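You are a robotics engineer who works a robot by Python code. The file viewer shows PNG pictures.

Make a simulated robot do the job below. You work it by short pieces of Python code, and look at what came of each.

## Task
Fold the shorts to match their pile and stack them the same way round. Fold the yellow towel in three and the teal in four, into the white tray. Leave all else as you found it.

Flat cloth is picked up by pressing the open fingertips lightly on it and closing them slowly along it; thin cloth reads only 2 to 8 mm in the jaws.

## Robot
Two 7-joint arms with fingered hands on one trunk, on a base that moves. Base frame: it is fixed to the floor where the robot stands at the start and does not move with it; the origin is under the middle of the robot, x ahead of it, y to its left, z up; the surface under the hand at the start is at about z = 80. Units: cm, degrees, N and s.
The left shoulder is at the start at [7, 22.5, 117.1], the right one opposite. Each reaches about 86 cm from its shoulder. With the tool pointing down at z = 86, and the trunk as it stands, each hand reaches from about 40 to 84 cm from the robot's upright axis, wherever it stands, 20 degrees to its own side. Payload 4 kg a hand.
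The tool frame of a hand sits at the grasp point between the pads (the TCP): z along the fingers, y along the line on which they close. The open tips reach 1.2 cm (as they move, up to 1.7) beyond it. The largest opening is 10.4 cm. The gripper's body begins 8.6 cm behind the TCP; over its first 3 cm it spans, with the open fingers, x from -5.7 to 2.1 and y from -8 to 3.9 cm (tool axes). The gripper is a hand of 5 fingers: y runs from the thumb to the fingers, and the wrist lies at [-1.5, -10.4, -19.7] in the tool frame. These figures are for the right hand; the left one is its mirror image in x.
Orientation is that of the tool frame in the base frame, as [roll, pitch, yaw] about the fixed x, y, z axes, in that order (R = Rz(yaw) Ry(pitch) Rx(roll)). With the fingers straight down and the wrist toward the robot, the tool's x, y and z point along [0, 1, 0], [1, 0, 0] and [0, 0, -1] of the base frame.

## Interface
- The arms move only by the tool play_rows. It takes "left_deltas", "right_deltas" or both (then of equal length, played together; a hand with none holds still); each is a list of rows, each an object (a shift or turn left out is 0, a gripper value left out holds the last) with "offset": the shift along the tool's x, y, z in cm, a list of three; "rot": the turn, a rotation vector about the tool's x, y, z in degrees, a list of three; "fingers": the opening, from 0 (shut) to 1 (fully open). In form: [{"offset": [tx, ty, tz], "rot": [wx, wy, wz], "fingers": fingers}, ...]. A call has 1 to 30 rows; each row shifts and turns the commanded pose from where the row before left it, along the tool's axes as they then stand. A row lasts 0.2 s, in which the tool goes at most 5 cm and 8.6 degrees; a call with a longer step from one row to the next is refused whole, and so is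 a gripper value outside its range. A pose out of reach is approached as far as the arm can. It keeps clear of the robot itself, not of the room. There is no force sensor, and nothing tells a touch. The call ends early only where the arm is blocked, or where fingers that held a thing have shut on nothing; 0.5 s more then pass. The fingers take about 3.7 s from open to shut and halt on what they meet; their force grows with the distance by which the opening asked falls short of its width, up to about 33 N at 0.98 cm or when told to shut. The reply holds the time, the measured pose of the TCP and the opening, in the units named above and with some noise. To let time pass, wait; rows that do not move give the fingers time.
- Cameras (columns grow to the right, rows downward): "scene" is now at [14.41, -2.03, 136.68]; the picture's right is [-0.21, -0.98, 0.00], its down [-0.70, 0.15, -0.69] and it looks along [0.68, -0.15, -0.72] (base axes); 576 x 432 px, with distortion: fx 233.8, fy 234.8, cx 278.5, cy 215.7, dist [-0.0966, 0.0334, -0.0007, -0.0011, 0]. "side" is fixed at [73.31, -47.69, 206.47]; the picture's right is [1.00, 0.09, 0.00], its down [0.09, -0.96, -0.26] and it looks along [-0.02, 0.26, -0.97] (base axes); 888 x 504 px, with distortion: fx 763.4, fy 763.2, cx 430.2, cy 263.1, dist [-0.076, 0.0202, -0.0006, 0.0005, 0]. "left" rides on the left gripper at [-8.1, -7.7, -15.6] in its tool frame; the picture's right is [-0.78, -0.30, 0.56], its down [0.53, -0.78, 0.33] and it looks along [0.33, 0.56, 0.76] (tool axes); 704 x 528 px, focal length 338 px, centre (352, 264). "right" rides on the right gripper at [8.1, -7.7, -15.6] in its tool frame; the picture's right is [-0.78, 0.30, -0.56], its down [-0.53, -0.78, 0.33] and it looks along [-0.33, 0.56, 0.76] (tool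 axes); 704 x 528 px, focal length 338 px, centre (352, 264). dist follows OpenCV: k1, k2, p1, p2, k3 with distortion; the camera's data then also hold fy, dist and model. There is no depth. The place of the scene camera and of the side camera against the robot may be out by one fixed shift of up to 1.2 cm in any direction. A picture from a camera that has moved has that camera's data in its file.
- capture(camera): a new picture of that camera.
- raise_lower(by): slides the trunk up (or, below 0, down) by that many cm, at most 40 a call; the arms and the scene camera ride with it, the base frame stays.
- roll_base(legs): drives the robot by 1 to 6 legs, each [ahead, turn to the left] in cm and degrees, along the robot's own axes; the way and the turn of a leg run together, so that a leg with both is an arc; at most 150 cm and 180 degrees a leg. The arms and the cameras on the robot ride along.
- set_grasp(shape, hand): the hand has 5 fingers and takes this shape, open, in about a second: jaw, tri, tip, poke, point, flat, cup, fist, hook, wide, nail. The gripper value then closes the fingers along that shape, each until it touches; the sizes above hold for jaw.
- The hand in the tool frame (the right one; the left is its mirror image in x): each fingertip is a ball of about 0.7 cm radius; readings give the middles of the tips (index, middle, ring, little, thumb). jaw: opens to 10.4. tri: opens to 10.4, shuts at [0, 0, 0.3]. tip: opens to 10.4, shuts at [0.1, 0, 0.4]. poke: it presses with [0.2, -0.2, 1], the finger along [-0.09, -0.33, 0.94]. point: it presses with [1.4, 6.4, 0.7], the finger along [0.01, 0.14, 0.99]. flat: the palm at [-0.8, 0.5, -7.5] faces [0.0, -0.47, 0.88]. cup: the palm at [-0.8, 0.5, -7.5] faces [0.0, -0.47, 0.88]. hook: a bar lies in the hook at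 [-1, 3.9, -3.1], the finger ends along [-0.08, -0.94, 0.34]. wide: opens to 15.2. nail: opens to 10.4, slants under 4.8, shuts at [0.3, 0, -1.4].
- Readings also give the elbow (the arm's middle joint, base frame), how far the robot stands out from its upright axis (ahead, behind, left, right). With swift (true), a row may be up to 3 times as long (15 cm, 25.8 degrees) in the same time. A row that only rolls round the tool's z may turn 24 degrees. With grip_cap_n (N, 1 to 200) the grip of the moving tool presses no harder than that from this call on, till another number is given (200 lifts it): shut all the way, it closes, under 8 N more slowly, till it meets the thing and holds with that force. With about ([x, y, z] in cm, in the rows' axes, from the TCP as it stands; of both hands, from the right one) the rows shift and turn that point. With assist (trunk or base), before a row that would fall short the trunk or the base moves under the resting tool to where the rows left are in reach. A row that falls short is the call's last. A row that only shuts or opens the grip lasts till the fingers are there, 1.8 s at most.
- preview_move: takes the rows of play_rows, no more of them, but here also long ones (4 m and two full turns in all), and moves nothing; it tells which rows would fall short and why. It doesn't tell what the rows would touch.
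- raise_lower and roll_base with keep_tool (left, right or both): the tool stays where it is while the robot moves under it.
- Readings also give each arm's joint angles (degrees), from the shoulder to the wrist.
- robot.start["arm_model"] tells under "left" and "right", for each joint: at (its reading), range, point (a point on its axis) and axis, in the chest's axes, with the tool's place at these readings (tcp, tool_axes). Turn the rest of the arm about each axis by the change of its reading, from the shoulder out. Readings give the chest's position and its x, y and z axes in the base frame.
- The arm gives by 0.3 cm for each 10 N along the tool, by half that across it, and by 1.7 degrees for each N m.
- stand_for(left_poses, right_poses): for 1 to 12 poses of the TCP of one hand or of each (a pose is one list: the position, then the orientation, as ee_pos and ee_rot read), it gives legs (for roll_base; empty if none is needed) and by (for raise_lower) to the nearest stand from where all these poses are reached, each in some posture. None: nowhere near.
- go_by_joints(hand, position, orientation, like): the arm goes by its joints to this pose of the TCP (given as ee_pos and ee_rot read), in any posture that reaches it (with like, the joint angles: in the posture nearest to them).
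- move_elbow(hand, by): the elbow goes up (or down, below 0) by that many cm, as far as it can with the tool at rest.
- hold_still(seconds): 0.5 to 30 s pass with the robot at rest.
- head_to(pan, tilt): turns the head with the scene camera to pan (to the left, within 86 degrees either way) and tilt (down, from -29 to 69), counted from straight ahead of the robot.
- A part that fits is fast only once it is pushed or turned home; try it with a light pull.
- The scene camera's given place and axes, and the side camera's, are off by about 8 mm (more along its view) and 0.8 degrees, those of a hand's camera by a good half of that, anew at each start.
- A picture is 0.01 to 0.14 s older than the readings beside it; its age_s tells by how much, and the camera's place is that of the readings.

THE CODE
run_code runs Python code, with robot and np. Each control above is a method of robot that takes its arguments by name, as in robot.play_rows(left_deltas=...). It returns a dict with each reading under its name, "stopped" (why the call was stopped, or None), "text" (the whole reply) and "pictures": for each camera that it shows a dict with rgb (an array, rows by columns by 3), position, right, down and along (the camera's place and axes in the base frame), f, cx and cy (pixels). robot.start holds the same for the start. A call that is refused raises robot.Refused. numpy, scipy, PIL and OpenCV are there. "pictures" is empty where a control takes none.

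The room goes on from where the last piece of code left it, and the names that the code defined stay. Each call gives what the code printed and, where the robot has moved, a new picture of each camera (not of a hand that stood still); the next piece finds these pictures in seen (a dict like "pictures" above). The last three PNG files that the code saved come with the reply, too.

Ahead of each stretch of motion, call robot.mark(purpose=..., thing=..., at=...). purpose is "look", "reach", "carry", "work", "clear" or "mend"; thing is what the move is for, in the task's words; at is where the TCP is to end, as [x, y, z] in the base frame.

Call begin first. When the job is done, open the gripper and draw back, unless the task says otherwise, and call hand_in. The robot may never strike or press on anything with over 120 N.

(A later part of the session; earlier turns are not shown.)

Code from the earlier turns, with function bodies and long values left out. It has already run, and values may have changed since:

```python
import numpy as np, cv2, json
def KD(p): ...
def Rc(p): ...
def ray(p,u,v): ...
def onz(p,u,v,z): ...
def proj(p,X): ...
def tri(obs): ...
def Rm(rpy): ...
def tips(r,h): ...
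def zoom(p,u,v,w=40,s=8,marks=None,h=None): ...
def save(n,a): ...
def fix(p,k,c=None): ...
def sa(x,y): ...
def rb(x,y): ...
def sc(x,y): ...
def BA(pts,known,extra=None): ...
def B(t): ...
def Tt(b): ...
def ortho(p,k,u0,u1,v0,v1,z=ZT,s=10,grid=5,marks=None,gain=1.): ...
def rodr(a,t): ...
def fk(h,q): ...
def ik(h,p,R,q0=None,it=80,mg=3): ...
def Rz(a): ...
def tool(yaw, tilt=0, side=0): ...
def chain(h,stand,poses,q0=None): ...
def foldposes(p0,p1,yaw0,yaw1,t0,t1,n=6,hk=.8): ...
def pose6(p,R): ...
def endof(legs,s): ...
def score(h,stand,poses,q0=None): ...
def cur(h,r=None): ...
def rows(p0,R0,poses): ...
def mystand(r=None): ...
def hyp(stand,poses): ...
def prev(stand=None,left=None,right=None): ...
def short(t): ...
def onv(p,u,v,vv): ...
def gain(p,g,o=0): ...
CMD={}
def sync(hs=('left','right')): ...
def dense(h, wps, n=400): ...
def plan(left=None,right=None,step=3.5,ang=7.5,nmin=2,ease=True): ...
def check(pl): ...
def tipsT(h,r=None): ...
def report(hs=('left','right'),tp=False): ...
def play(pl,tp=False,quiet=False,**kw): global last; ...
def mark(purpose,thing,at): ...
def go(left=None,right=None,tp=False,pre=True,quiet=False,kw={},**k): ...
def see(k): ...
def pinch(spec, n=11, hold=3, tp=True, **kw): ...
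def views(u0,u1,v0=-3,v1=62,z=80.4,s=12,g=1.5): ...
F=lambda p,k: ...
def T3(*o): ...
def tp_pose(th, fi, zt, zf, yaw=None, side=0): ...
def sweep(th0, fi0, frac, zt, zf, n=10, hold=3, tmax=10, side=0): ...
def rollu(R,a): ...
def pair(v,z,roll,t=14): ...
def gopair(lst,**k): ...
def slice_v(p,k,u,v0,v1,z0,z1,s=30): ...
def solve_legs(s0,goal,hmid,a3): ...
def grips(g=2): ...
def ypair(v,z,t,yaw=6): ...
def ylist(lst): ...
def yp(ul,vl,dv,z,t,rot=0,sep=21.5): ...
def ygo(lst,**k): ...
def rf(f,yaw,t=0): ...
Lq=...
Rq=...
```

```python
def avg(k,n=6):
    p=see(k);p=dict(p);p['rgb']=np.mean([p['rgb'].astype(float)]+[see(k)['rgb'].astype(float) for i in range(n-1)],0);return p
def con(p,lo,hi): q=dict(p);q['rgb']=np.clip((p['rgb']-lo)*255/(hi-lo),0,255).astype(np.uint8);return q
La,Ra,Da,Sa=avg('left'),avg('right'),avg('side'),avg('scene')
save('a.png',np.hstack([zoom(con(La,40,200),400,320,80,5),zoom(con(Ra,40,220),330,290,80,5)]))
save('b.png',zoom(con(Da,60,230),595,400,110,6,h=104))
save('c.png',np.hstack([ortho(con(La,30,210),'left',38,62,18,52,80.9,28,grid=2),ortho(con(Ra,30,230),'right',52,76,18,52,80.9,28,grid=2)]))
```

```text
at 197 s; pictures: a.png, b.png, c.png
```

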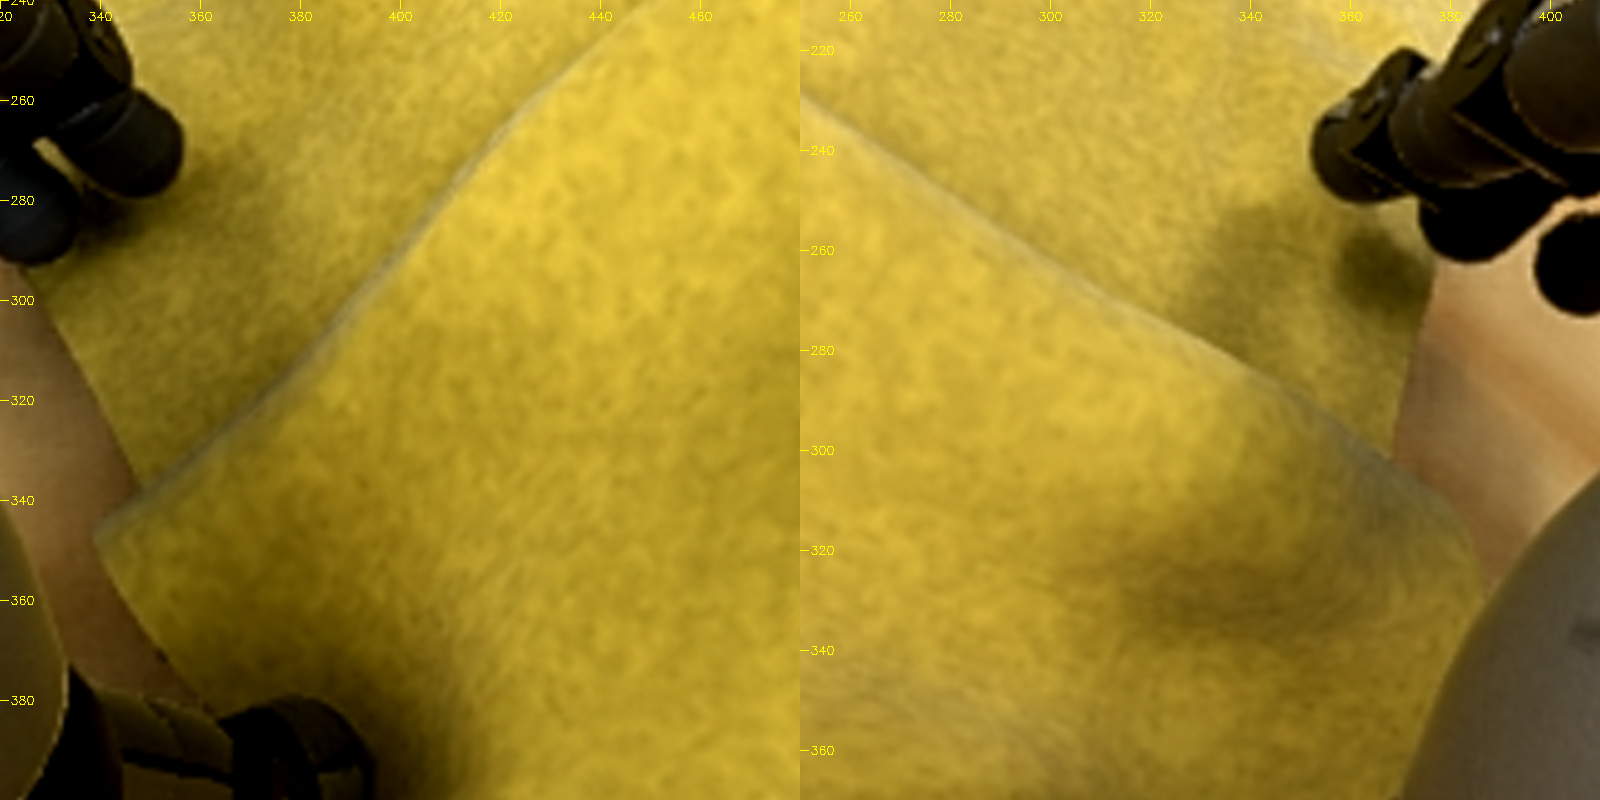

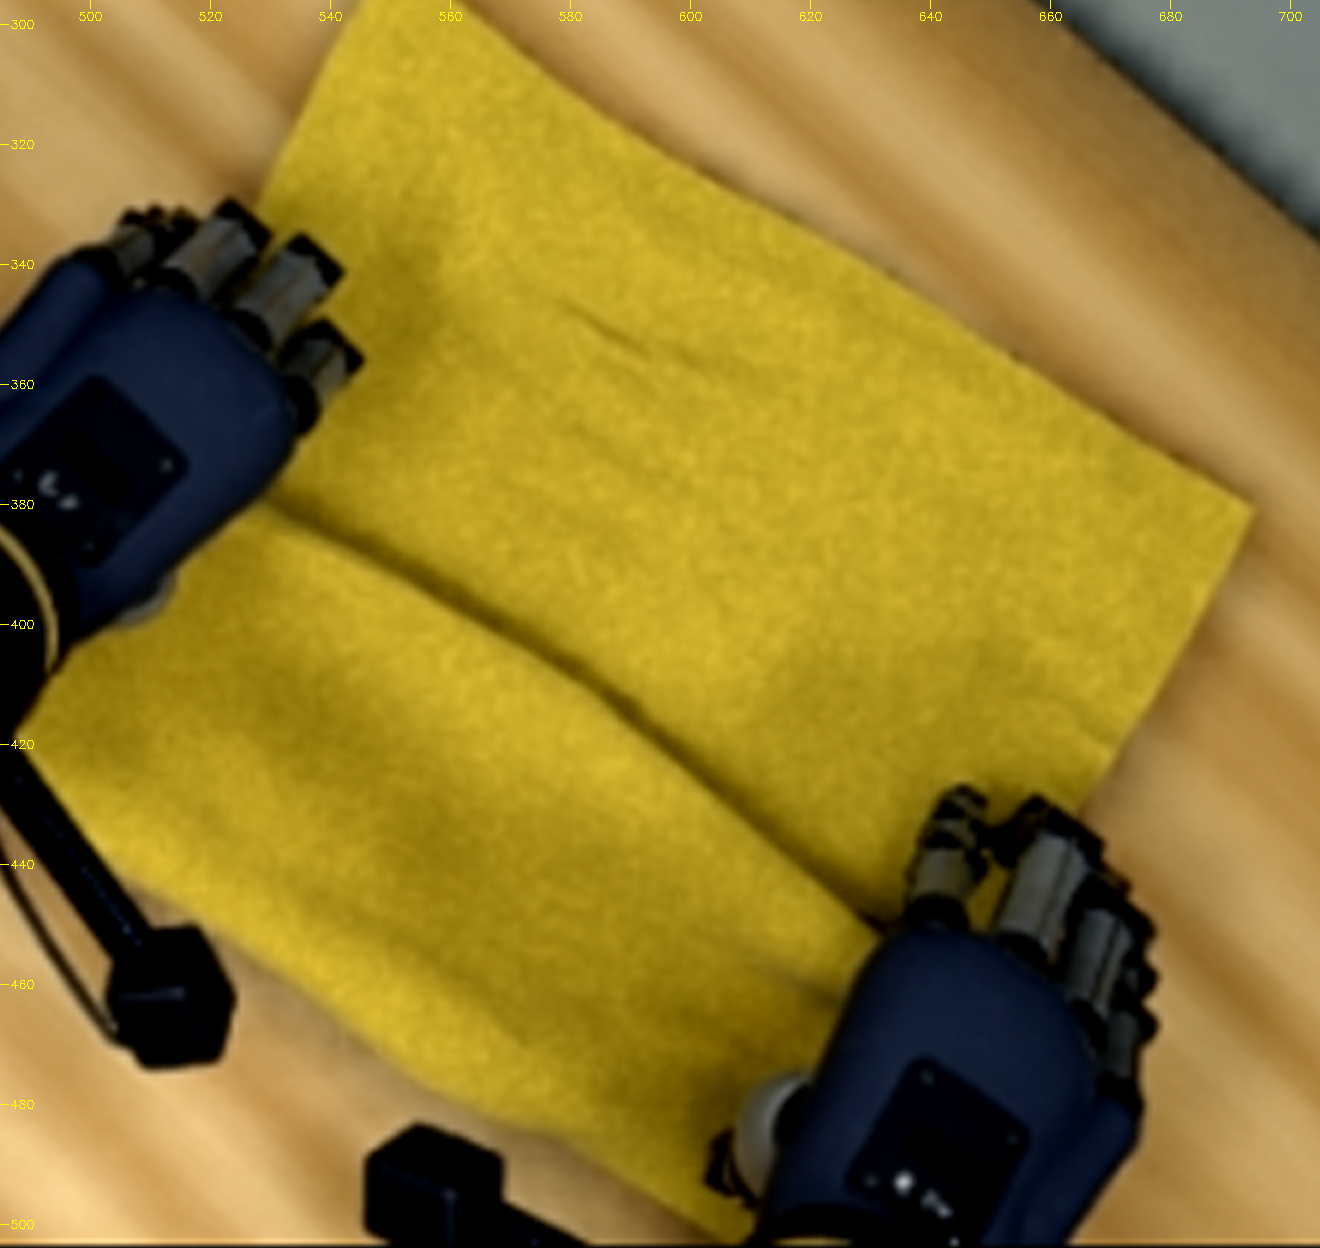

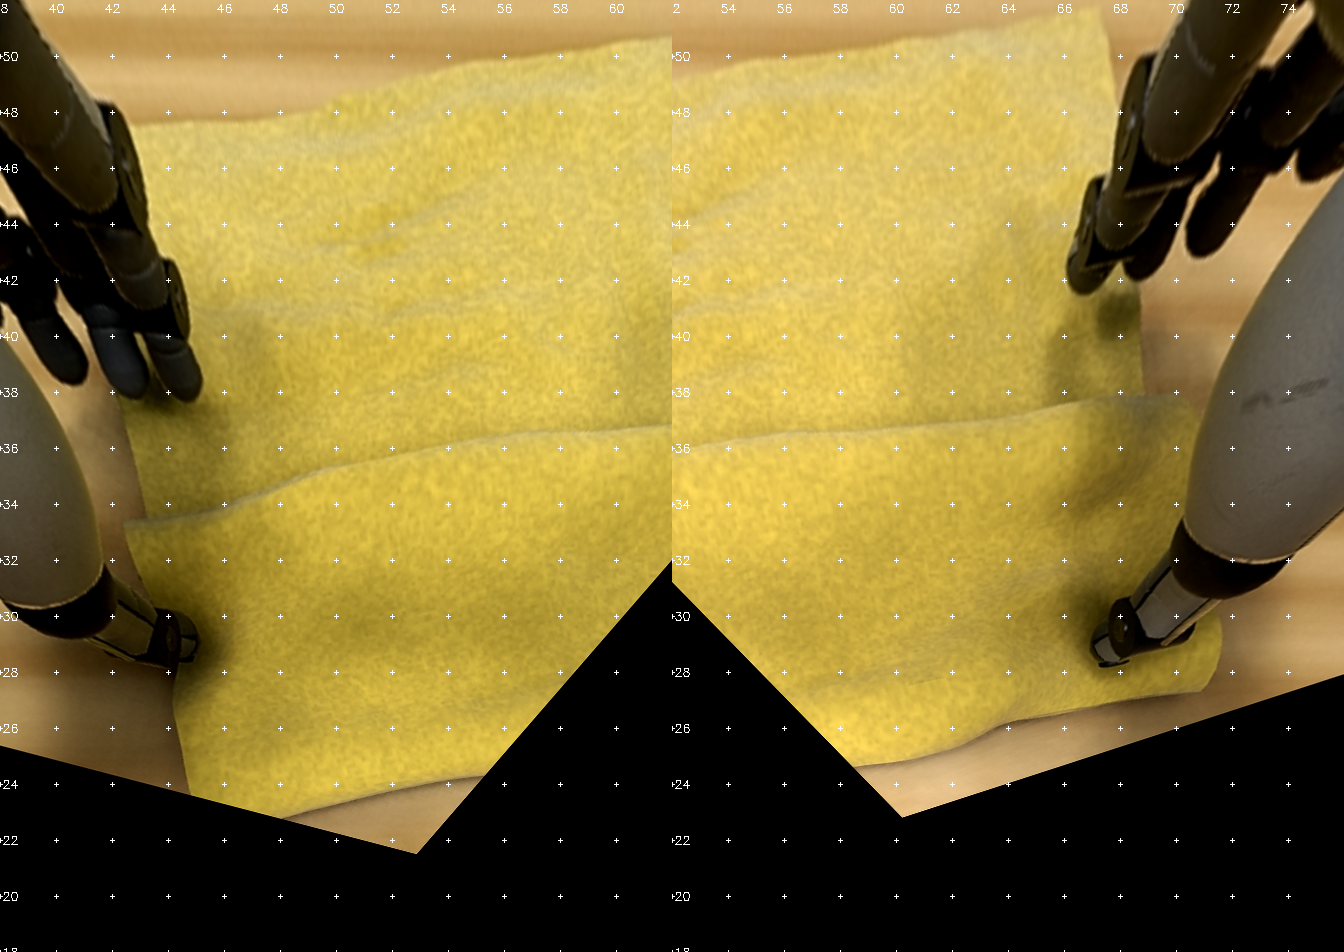

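```python
import inspect
report(tp=True)
views(0,100,0,60,80.5,10,10)
```

```text
left at [44.56 33.01 82.48] err [ 0.01 -0.17  0.27] rot err [-0.3  0.   0. ] open 6.58 elbow [ 13.  11. 102.]
   tips [[45.29, 36.74, 82.81], [43.57, 36.73, 82.86], [41.87, 36.8, 83.24], [40.46, 36.89, 84.44], [44.43, 28.99, 81.3]] 
   tool [[-0.59, 3.75, 0.44], [1.13, 3.68, 0.37], [2.83, 3.76, 0.0], [4.25, 4.04, -1.17], [-0.03, -4.17, 0.34]]
right at [67.05 34.08 82.62] err [-0.06 -0.1   0.14] rot err [-0.1 -0.  -0.1] open 9.31 elbow [ 92.   2. 112.]
   tips [[65.86, 39.34, 83.31], [67.64, 39.79, 83.3], [69.24, 39.96, 83.72], [70.71, 39.44, 85.42], [67.66, 28.48, 81.39]] 
   tool [[0.63, 5.39, 0.37], [-1.19, 5.64, 0.43], [-2.8, 5.72, 0.02], [-4.21, 5.4, -1.78], [-0.02, -5.77, 0.1]]
at 197 s; pictures: a.png
```

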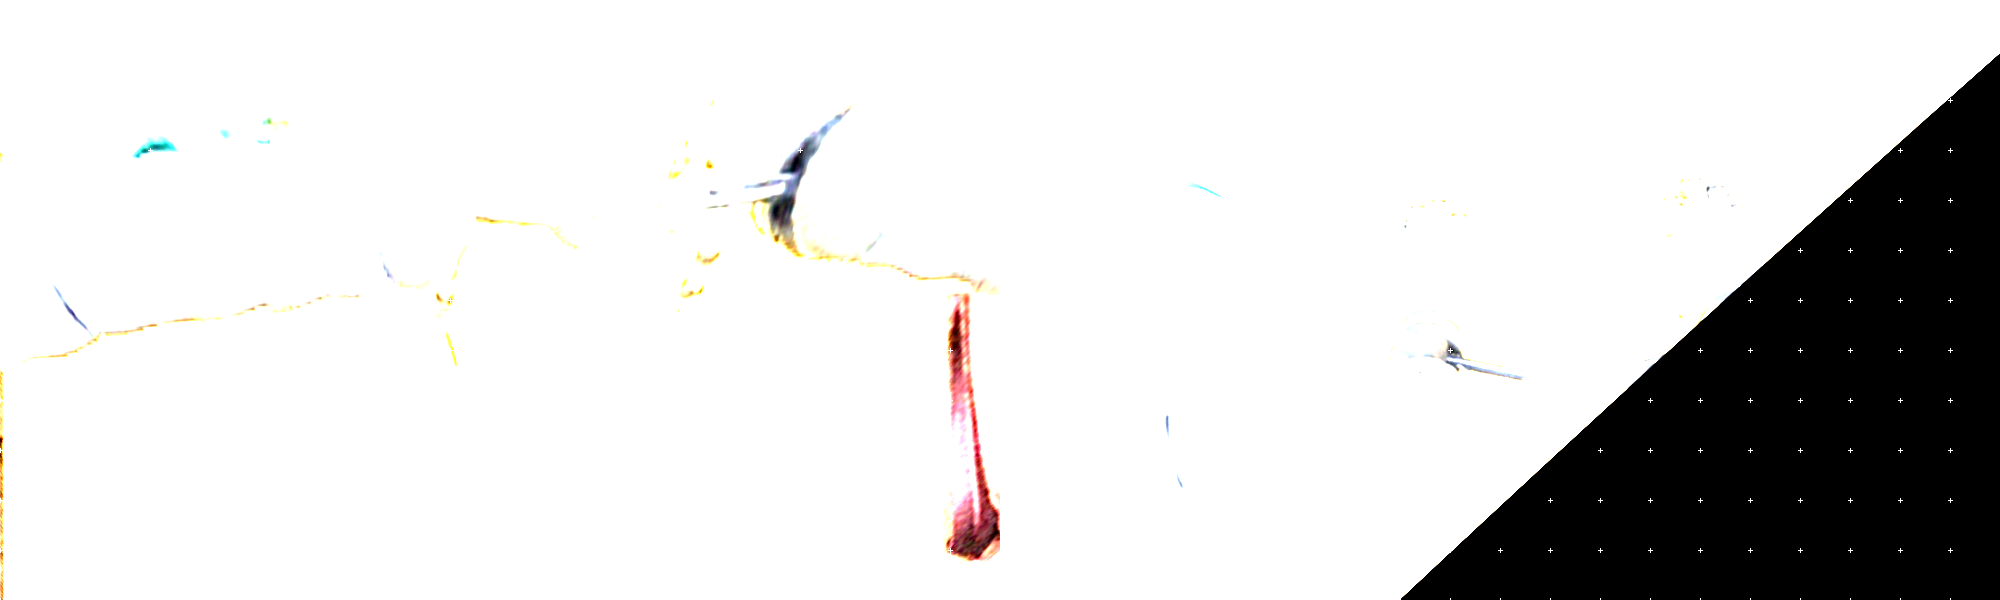

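```python
views(0,100,0,60,80.5,10,1.3)
save('b.png',np.hstack([gain(see('left'),1.5)['rgb'] if isinstance(gain(see('left'),1.5),dict) else gain(see('left'),1.5),gain(see('right'),1.5)['rgb'] if isinstance(gain(see('right'),1.5),dict) else gain(see('right'),1.5)]))
save('c.png',cv2.resize(see('scene')['rgb'],None,fx=2,fy=2,interpolation=cv2.INTER_CUBIC))
```

```text
at 197 s; pictures: a.png, b.png, c.png
```

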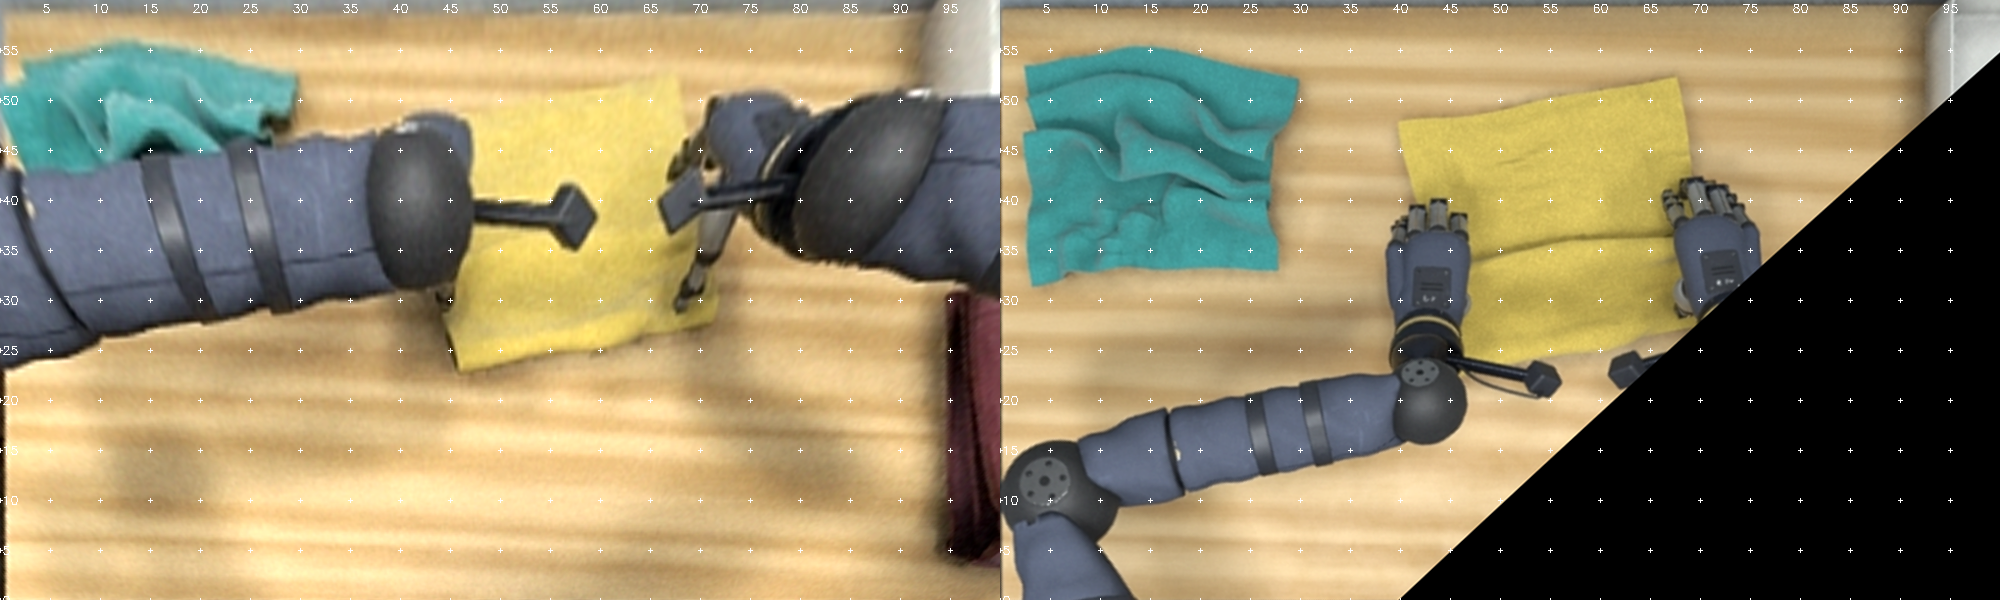

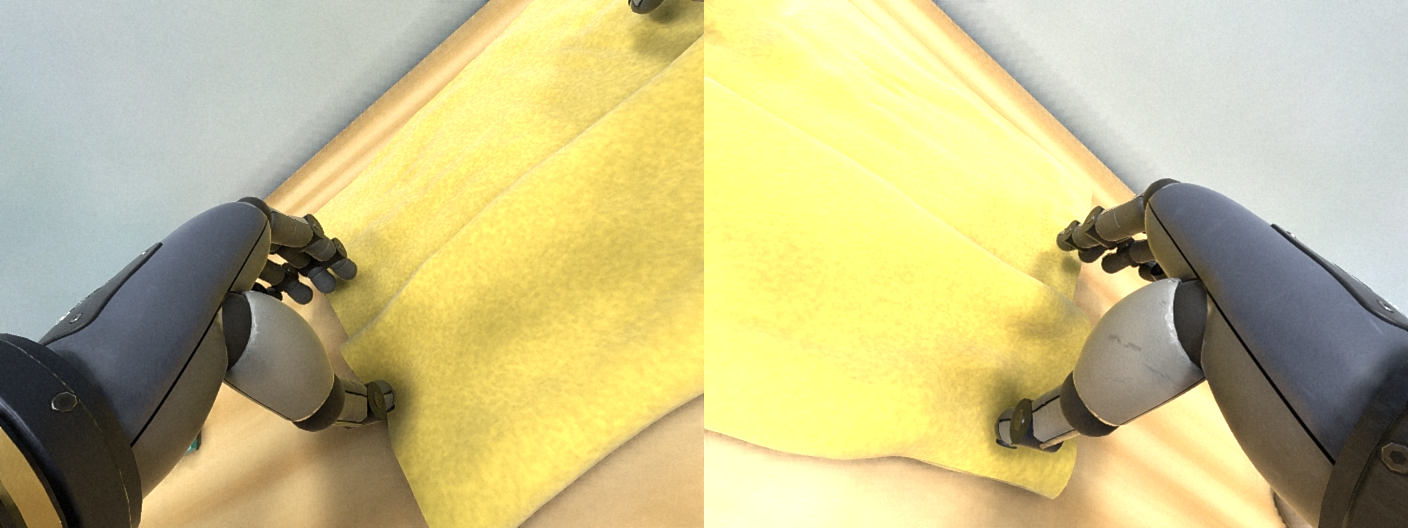

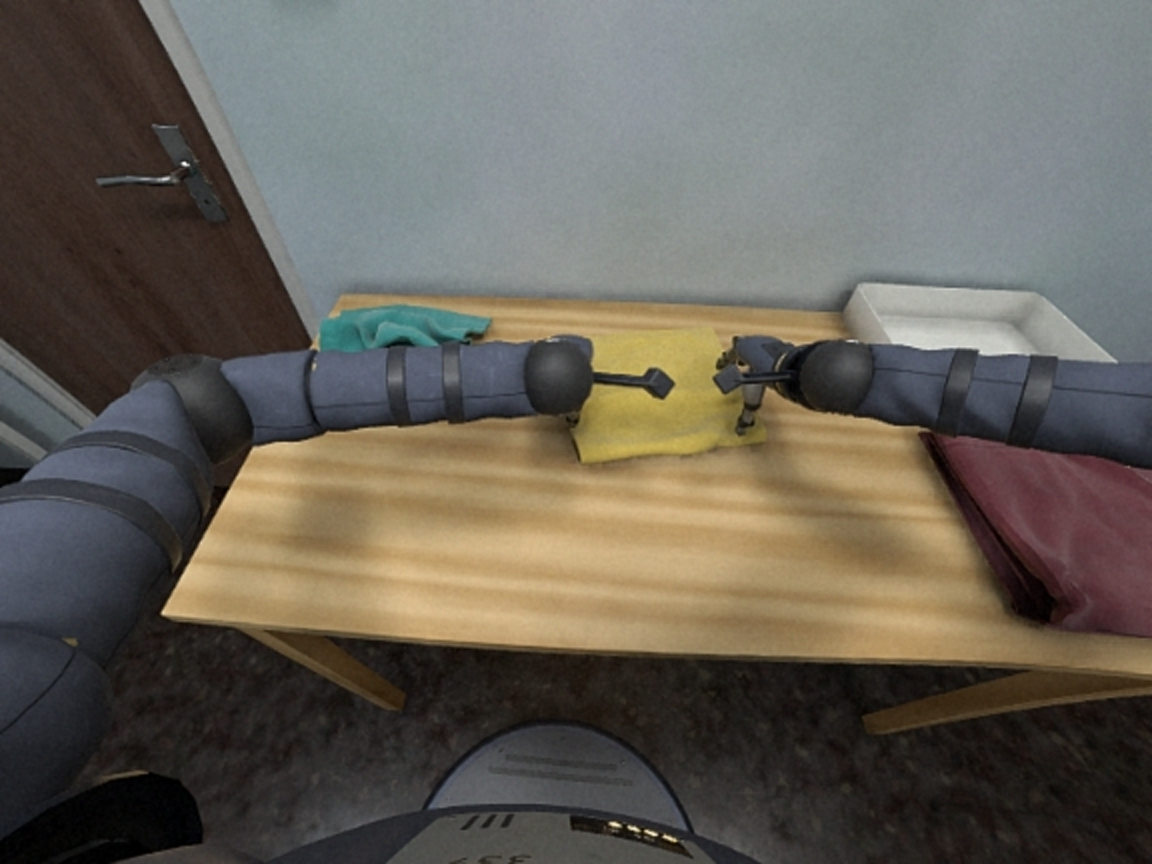

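```python
L=avg('left');Rr=avg('right');S=avg('side')
save('a.png',np.hstack([zoom(gain(L,1.2),375,320,75,6),zoom(gain(Rr,1.1),345,320,75,6)]))
save('b.png',ortho(S,'side',36,76,18,56,80.6,30,gain=1.2))
```

```text
at 197 s; pictures: a.png, b.png
```

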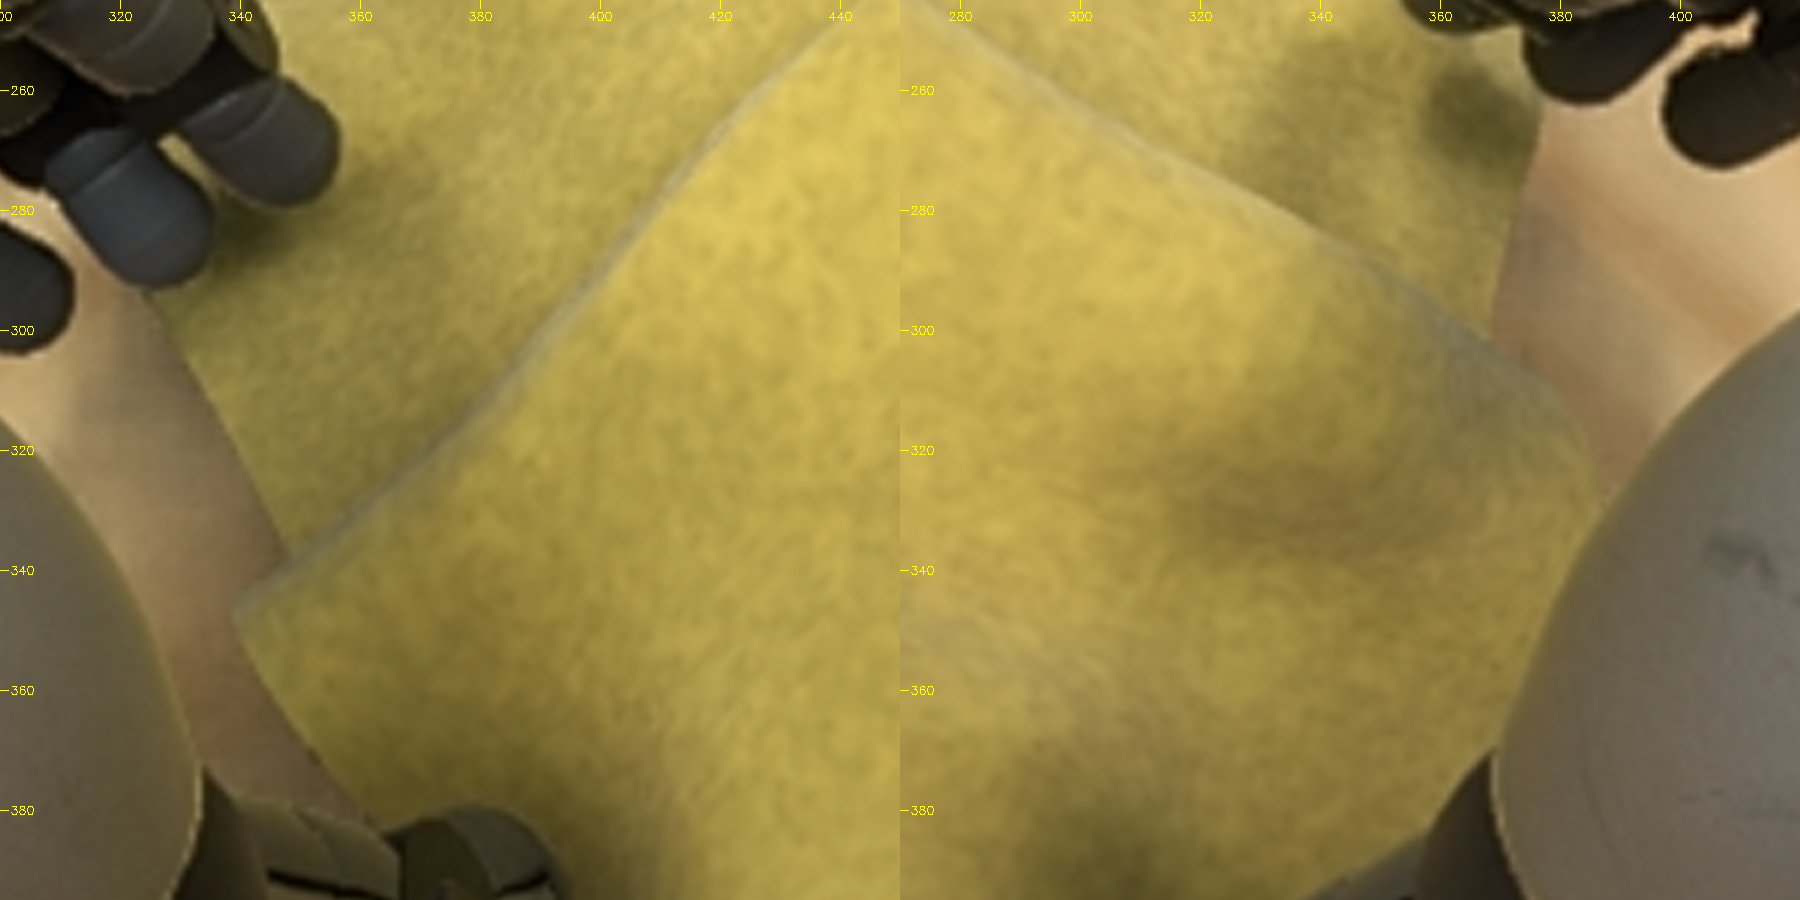

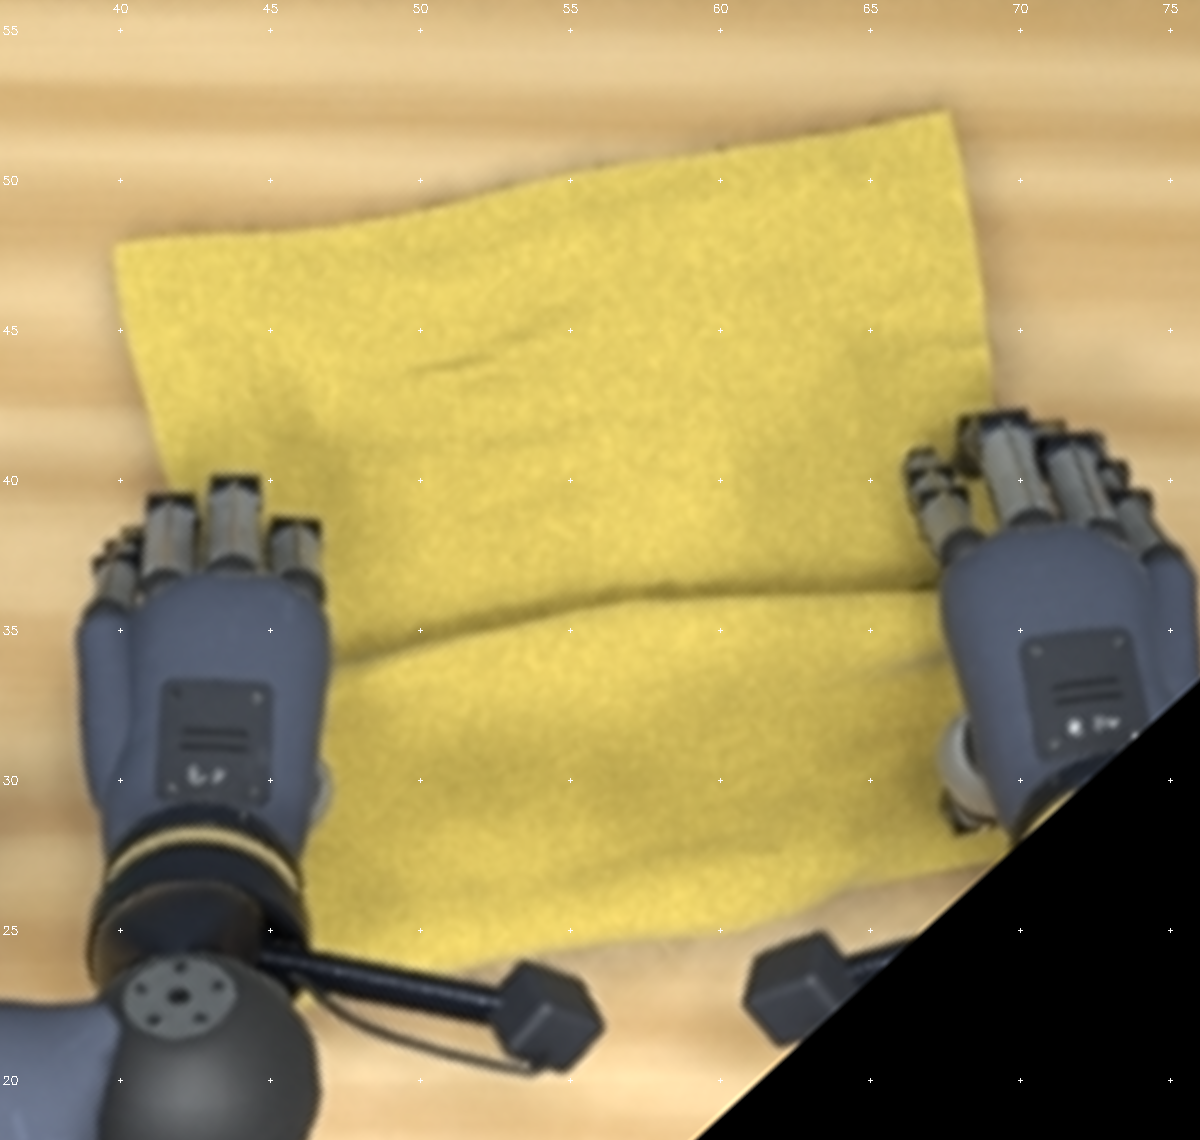

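```python
save('a.png',np.hstack([zoom(gain(L,1.2),420,455,72,6),zoom(gain(Rr,1.1),310,455,72,6)]))
SC=avg('scene',10)
save('b.png',zoom(gain(SC,1.3),335,205,60,14,h=35))
save('c.png',np.hstack([ortho(L,'left',38,76,18,56,80.8,22,gain=1.2),ortho(Rr,'right',38,76,18,56,80.8,22,gain=1.1)]))
```

```text
at 197 s; pictures: a.png, b.png, c.png
```

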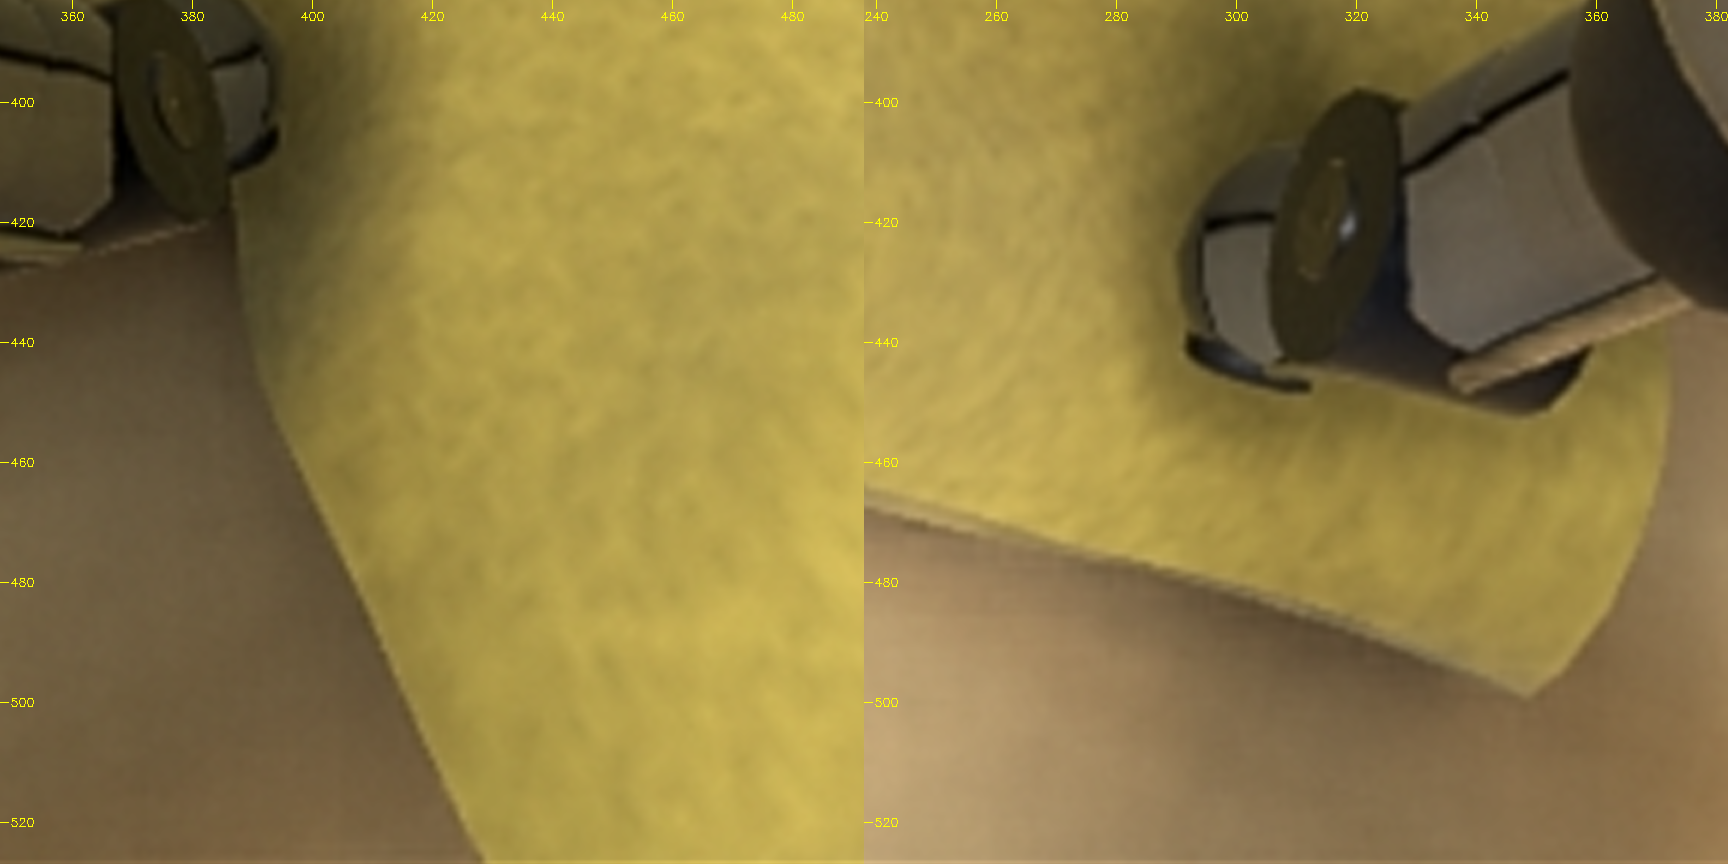

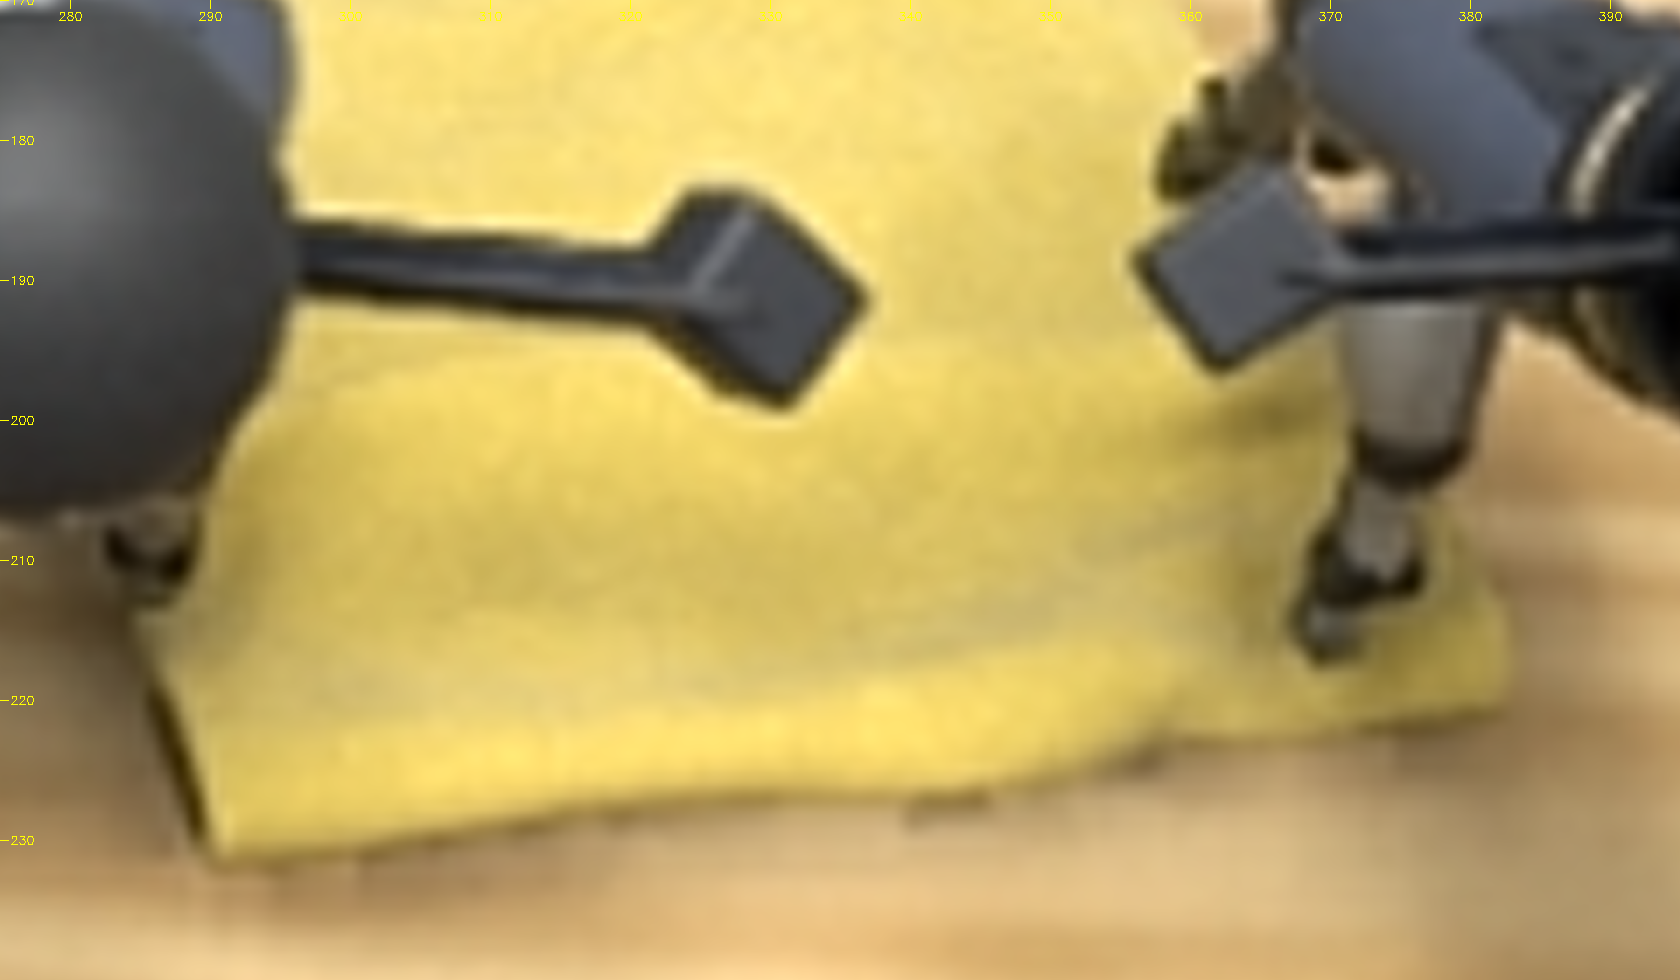

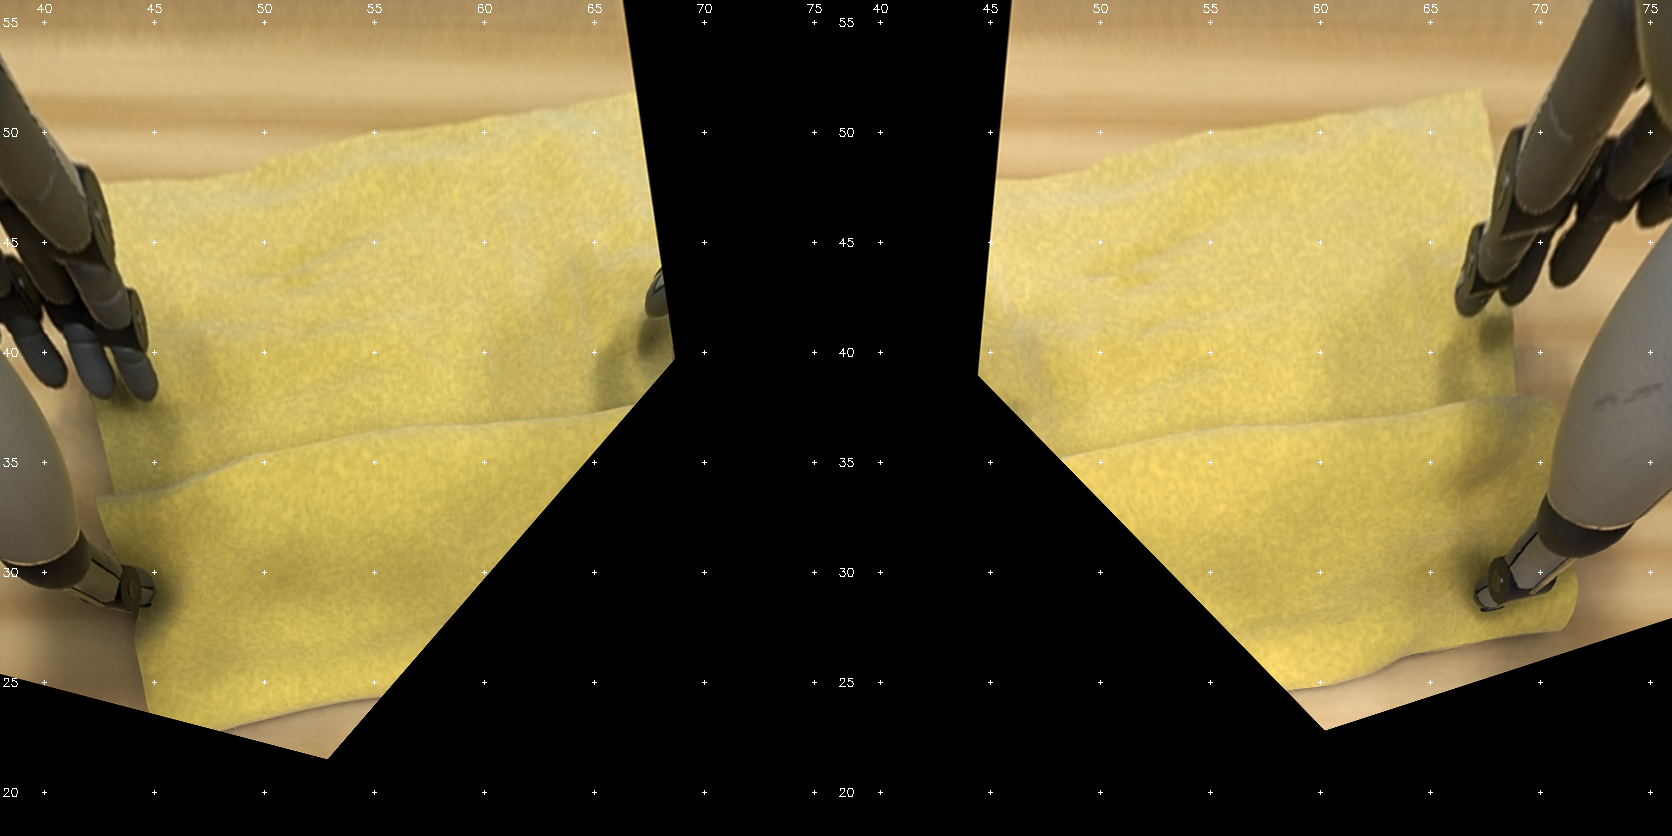

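```python
print(Tt([0,0,0]),mystand())
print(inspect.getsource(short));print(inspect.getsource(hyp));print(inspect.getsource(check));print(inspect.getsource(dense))
def dv(a): return np.array([np.cos(np.radians(a)),np.sin(np.radians(a))])
C=np.array([56.4,37.6]);aa=dv(9.9);bb=dv(99.9)
thL=C-10.1*aa-4.4*bb;thR=C+10.1*aa-4.6*bb
fiL=thL+8.9*dv(92.9);fiR=thR+9.2*dv(106.9)
PL=tp_pose(thL,fiL,80.95,80.8,side=-4);PR=tp_pose(thR,fiR,80.95,80.8,side=4)
print(thL,fiL,thR,fiR,PL[0],PL[2],PR[0],PR[2])
up=lambda P,d:(P[0]+[0,0,d],P[1],P[2])
pl=plan(left=[(CMD['left'][0]+[0,0.3,1.8],CMD['left'][1]),up(PL,2.2),PL],right=[(CMD['right'][0]+[0,0.3,1.8],CMD['right'][1]),up(PR,2.2),PR],step=2)
print(len(pl['left']),check(pl))
save('a.png',ortho(S,'side',36,76,18,56,80.6,22,gain=1.2,marks=[thL,fiL,thR,fiR]))
for st in [(85,-25,70),(90,-25,72),(95,-25,75),(100,-25,80)]:
    Lp=[([98.4,38,98],tool(75,10,0)),([98.4,47,82.3],tool(75,-5,0)),([98.4,51,83],tool(75,-5,0))]
    Rp=[([118.4,38,98],tool(105,10,0)),([118.4,47,82.3],tool(105,-5,0)),([118.4,51,83],tool(105,-5,0))]
    print(st,prev(st,left=Lp,right=Rp)[:600])
```

```text
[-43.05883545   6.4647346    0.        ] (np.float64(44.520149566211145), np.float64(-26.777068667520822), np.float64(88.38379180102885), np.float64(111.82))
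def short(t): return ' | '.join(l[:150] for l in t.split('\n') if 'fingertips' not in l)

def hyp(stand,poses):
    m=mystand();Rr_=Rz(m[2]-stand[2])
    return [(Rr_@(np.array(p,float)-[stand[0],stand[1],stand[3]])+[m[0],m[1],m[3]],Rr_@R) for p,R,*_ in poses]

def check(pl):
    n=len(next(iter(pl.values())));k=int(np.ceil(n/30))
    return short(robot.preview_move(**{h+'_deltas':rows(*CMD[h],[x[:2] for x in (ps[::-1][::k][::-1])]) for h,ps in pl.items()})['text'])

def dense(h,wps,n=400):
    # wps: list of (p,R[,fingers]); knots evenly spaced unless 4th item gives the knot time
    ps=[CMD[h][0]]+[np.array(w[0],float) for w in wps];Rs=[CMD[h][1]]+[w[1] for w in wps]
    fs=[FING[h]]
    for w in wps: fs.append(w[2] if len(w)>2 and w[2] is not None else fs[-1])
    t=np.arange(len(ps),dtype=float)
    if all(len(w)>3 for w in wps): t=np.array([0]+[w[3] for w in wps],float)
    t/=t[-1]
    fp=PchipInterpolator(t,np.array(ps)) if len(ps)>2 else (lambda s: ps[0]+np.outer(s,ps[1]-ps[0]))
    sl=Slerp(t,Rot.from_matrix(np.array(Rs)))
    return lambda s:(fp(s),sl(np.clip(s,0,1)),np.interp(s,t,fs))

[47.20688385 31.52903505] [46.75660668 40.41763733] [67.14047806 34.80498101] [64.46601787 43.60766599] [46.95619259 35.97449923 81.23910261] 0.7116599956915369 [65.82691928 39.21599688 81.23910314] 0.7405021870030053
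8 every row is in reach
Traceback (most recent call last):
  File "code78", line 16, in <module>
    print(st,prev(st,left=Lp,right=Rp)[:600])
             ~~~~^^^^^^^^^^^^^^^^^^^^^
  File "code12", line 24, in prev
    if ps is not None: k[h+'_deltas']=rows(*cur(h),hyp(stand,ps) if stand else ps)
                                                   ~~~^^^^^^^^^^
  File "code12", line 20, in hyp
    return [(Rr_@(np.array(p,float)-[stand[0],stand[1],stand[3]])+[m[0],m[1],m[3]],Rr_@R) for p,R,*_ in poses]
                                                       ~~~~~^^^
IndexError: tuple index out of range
at 197 s; pictures: scene, side, a.png
```

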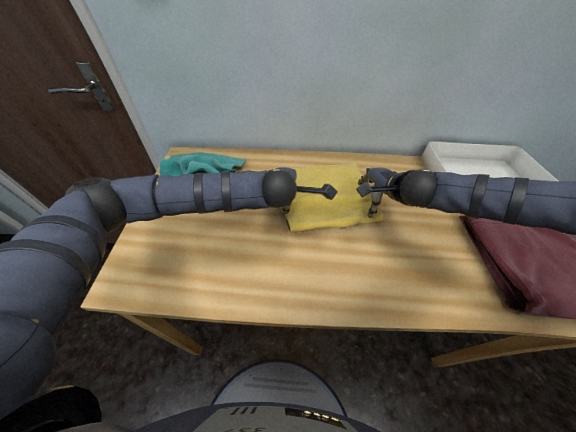

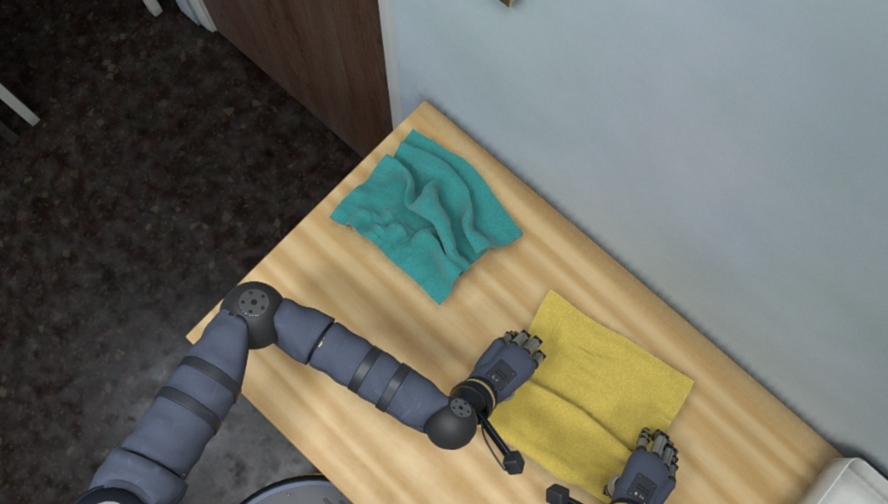

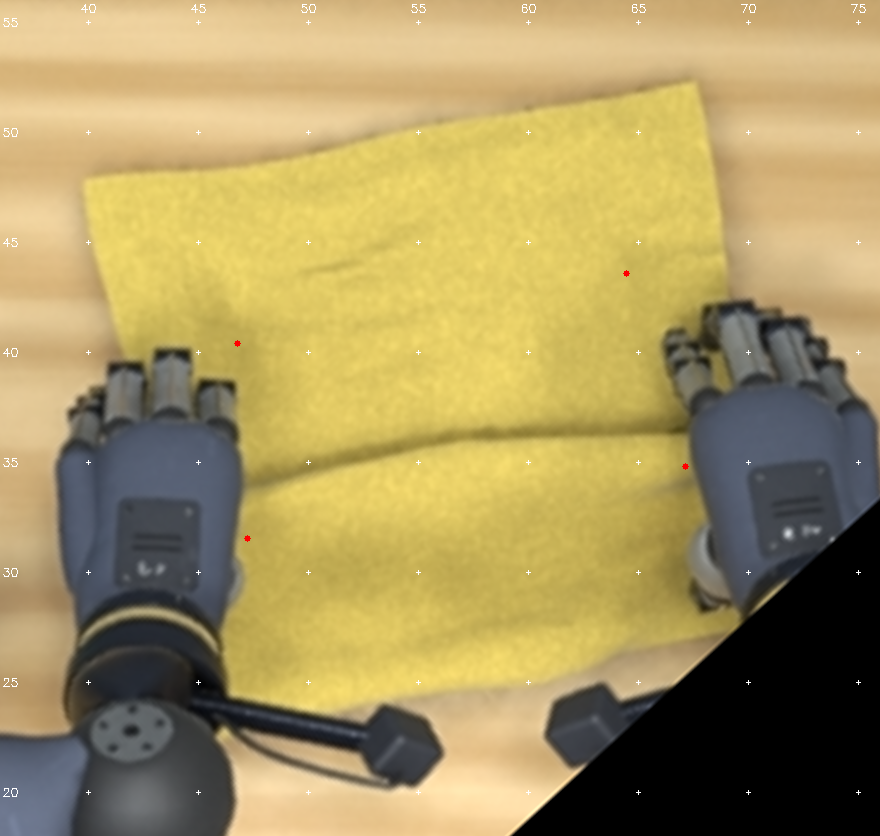

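```python
cL=np.array([46.05,35.75]);cR=np.array([65.65,39.15])
yL,yR=92.9,106.9
thL=cL-3.05*dv(yL);fiL=cL+3.05*dv(yL);thR=cR-3.05*dv(yR);fiR=cR+3.05*dv(yR)
PL=tp_pose(thL,fiL,80.82,80.8,side=-3.5);PR=tp_pose(thR,fiR,80.82,80.8,side=3.5)
def off(P,d,f=None): return (P[0]+np.array(d,float),P[1],P[2] if f is None else f)
oL=np.r_[2.2*dv(yL),0];oR=np.r_[1.6*dv(yR),0]
mark('reach','yellow towel',PL[0])
ok=go(left=[(CMD['left'][0]+[0,0.3,1.8],CMD['left'][1]),off(PL,oL+[0,0,2.4]),off(PL,oL+[0,0,0.55]),off(PL,[0,0,0.45]),PL],
   right=[(CMD['right'][0]+[0,0.3,1.8],CMD['right'][1]),off(PR,oR+[0,0,2.4]),off(PR,oR+[0,0,0.55]),off(PR,[0,0,0.45]),PR],step=1.3,tp=True)
grips(1.2)
```

```text
left at [46.01 35.72 81.49] err [-0.02 -0.02  0.32] rot err [ 0.1 -0.1 -0.3] open 4.61 elbow [ 16.  12. 102.]
   tips [[46.48, 38.72, 81.11], [44.83, 38.69, 81.09], [43.16, 38.72, 81.27], [41.48, 38.63, 82.41], [46.17, 32.68, 81.18]] 
   tool [[-0.58, 2.97, 0.46], [1.07, 3.01, 0.38], [2.72, 3.12, 0.09], [4.33, 3.12, -1.15], [-0.01, -3.05, 0.27]]
right at [65.65 39.18 81.5 ] err [-0.02  0.02  0.33] rot err [ 0.3 -0.   0.2] open 4.51 elbow [ 87.   6. 114.]
   tips [[64.16, 41.88, 81.15], [65.78, 42.35, 81.14], [67.4, 42.83, 81.4], [68.76, 43.58, 82.51], [66.52, 36.36, 81.1]] 
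   tool [[0.6, 3.01, 0.43], [-1.08, 2.99, 0.34], [-2.75, 2.98, -0.02], [-4.21, 3.31, -1.21], [-0.03, -2.96, 0.35]]
at 201 s; pictures: scene, right, left, side, a.png
```

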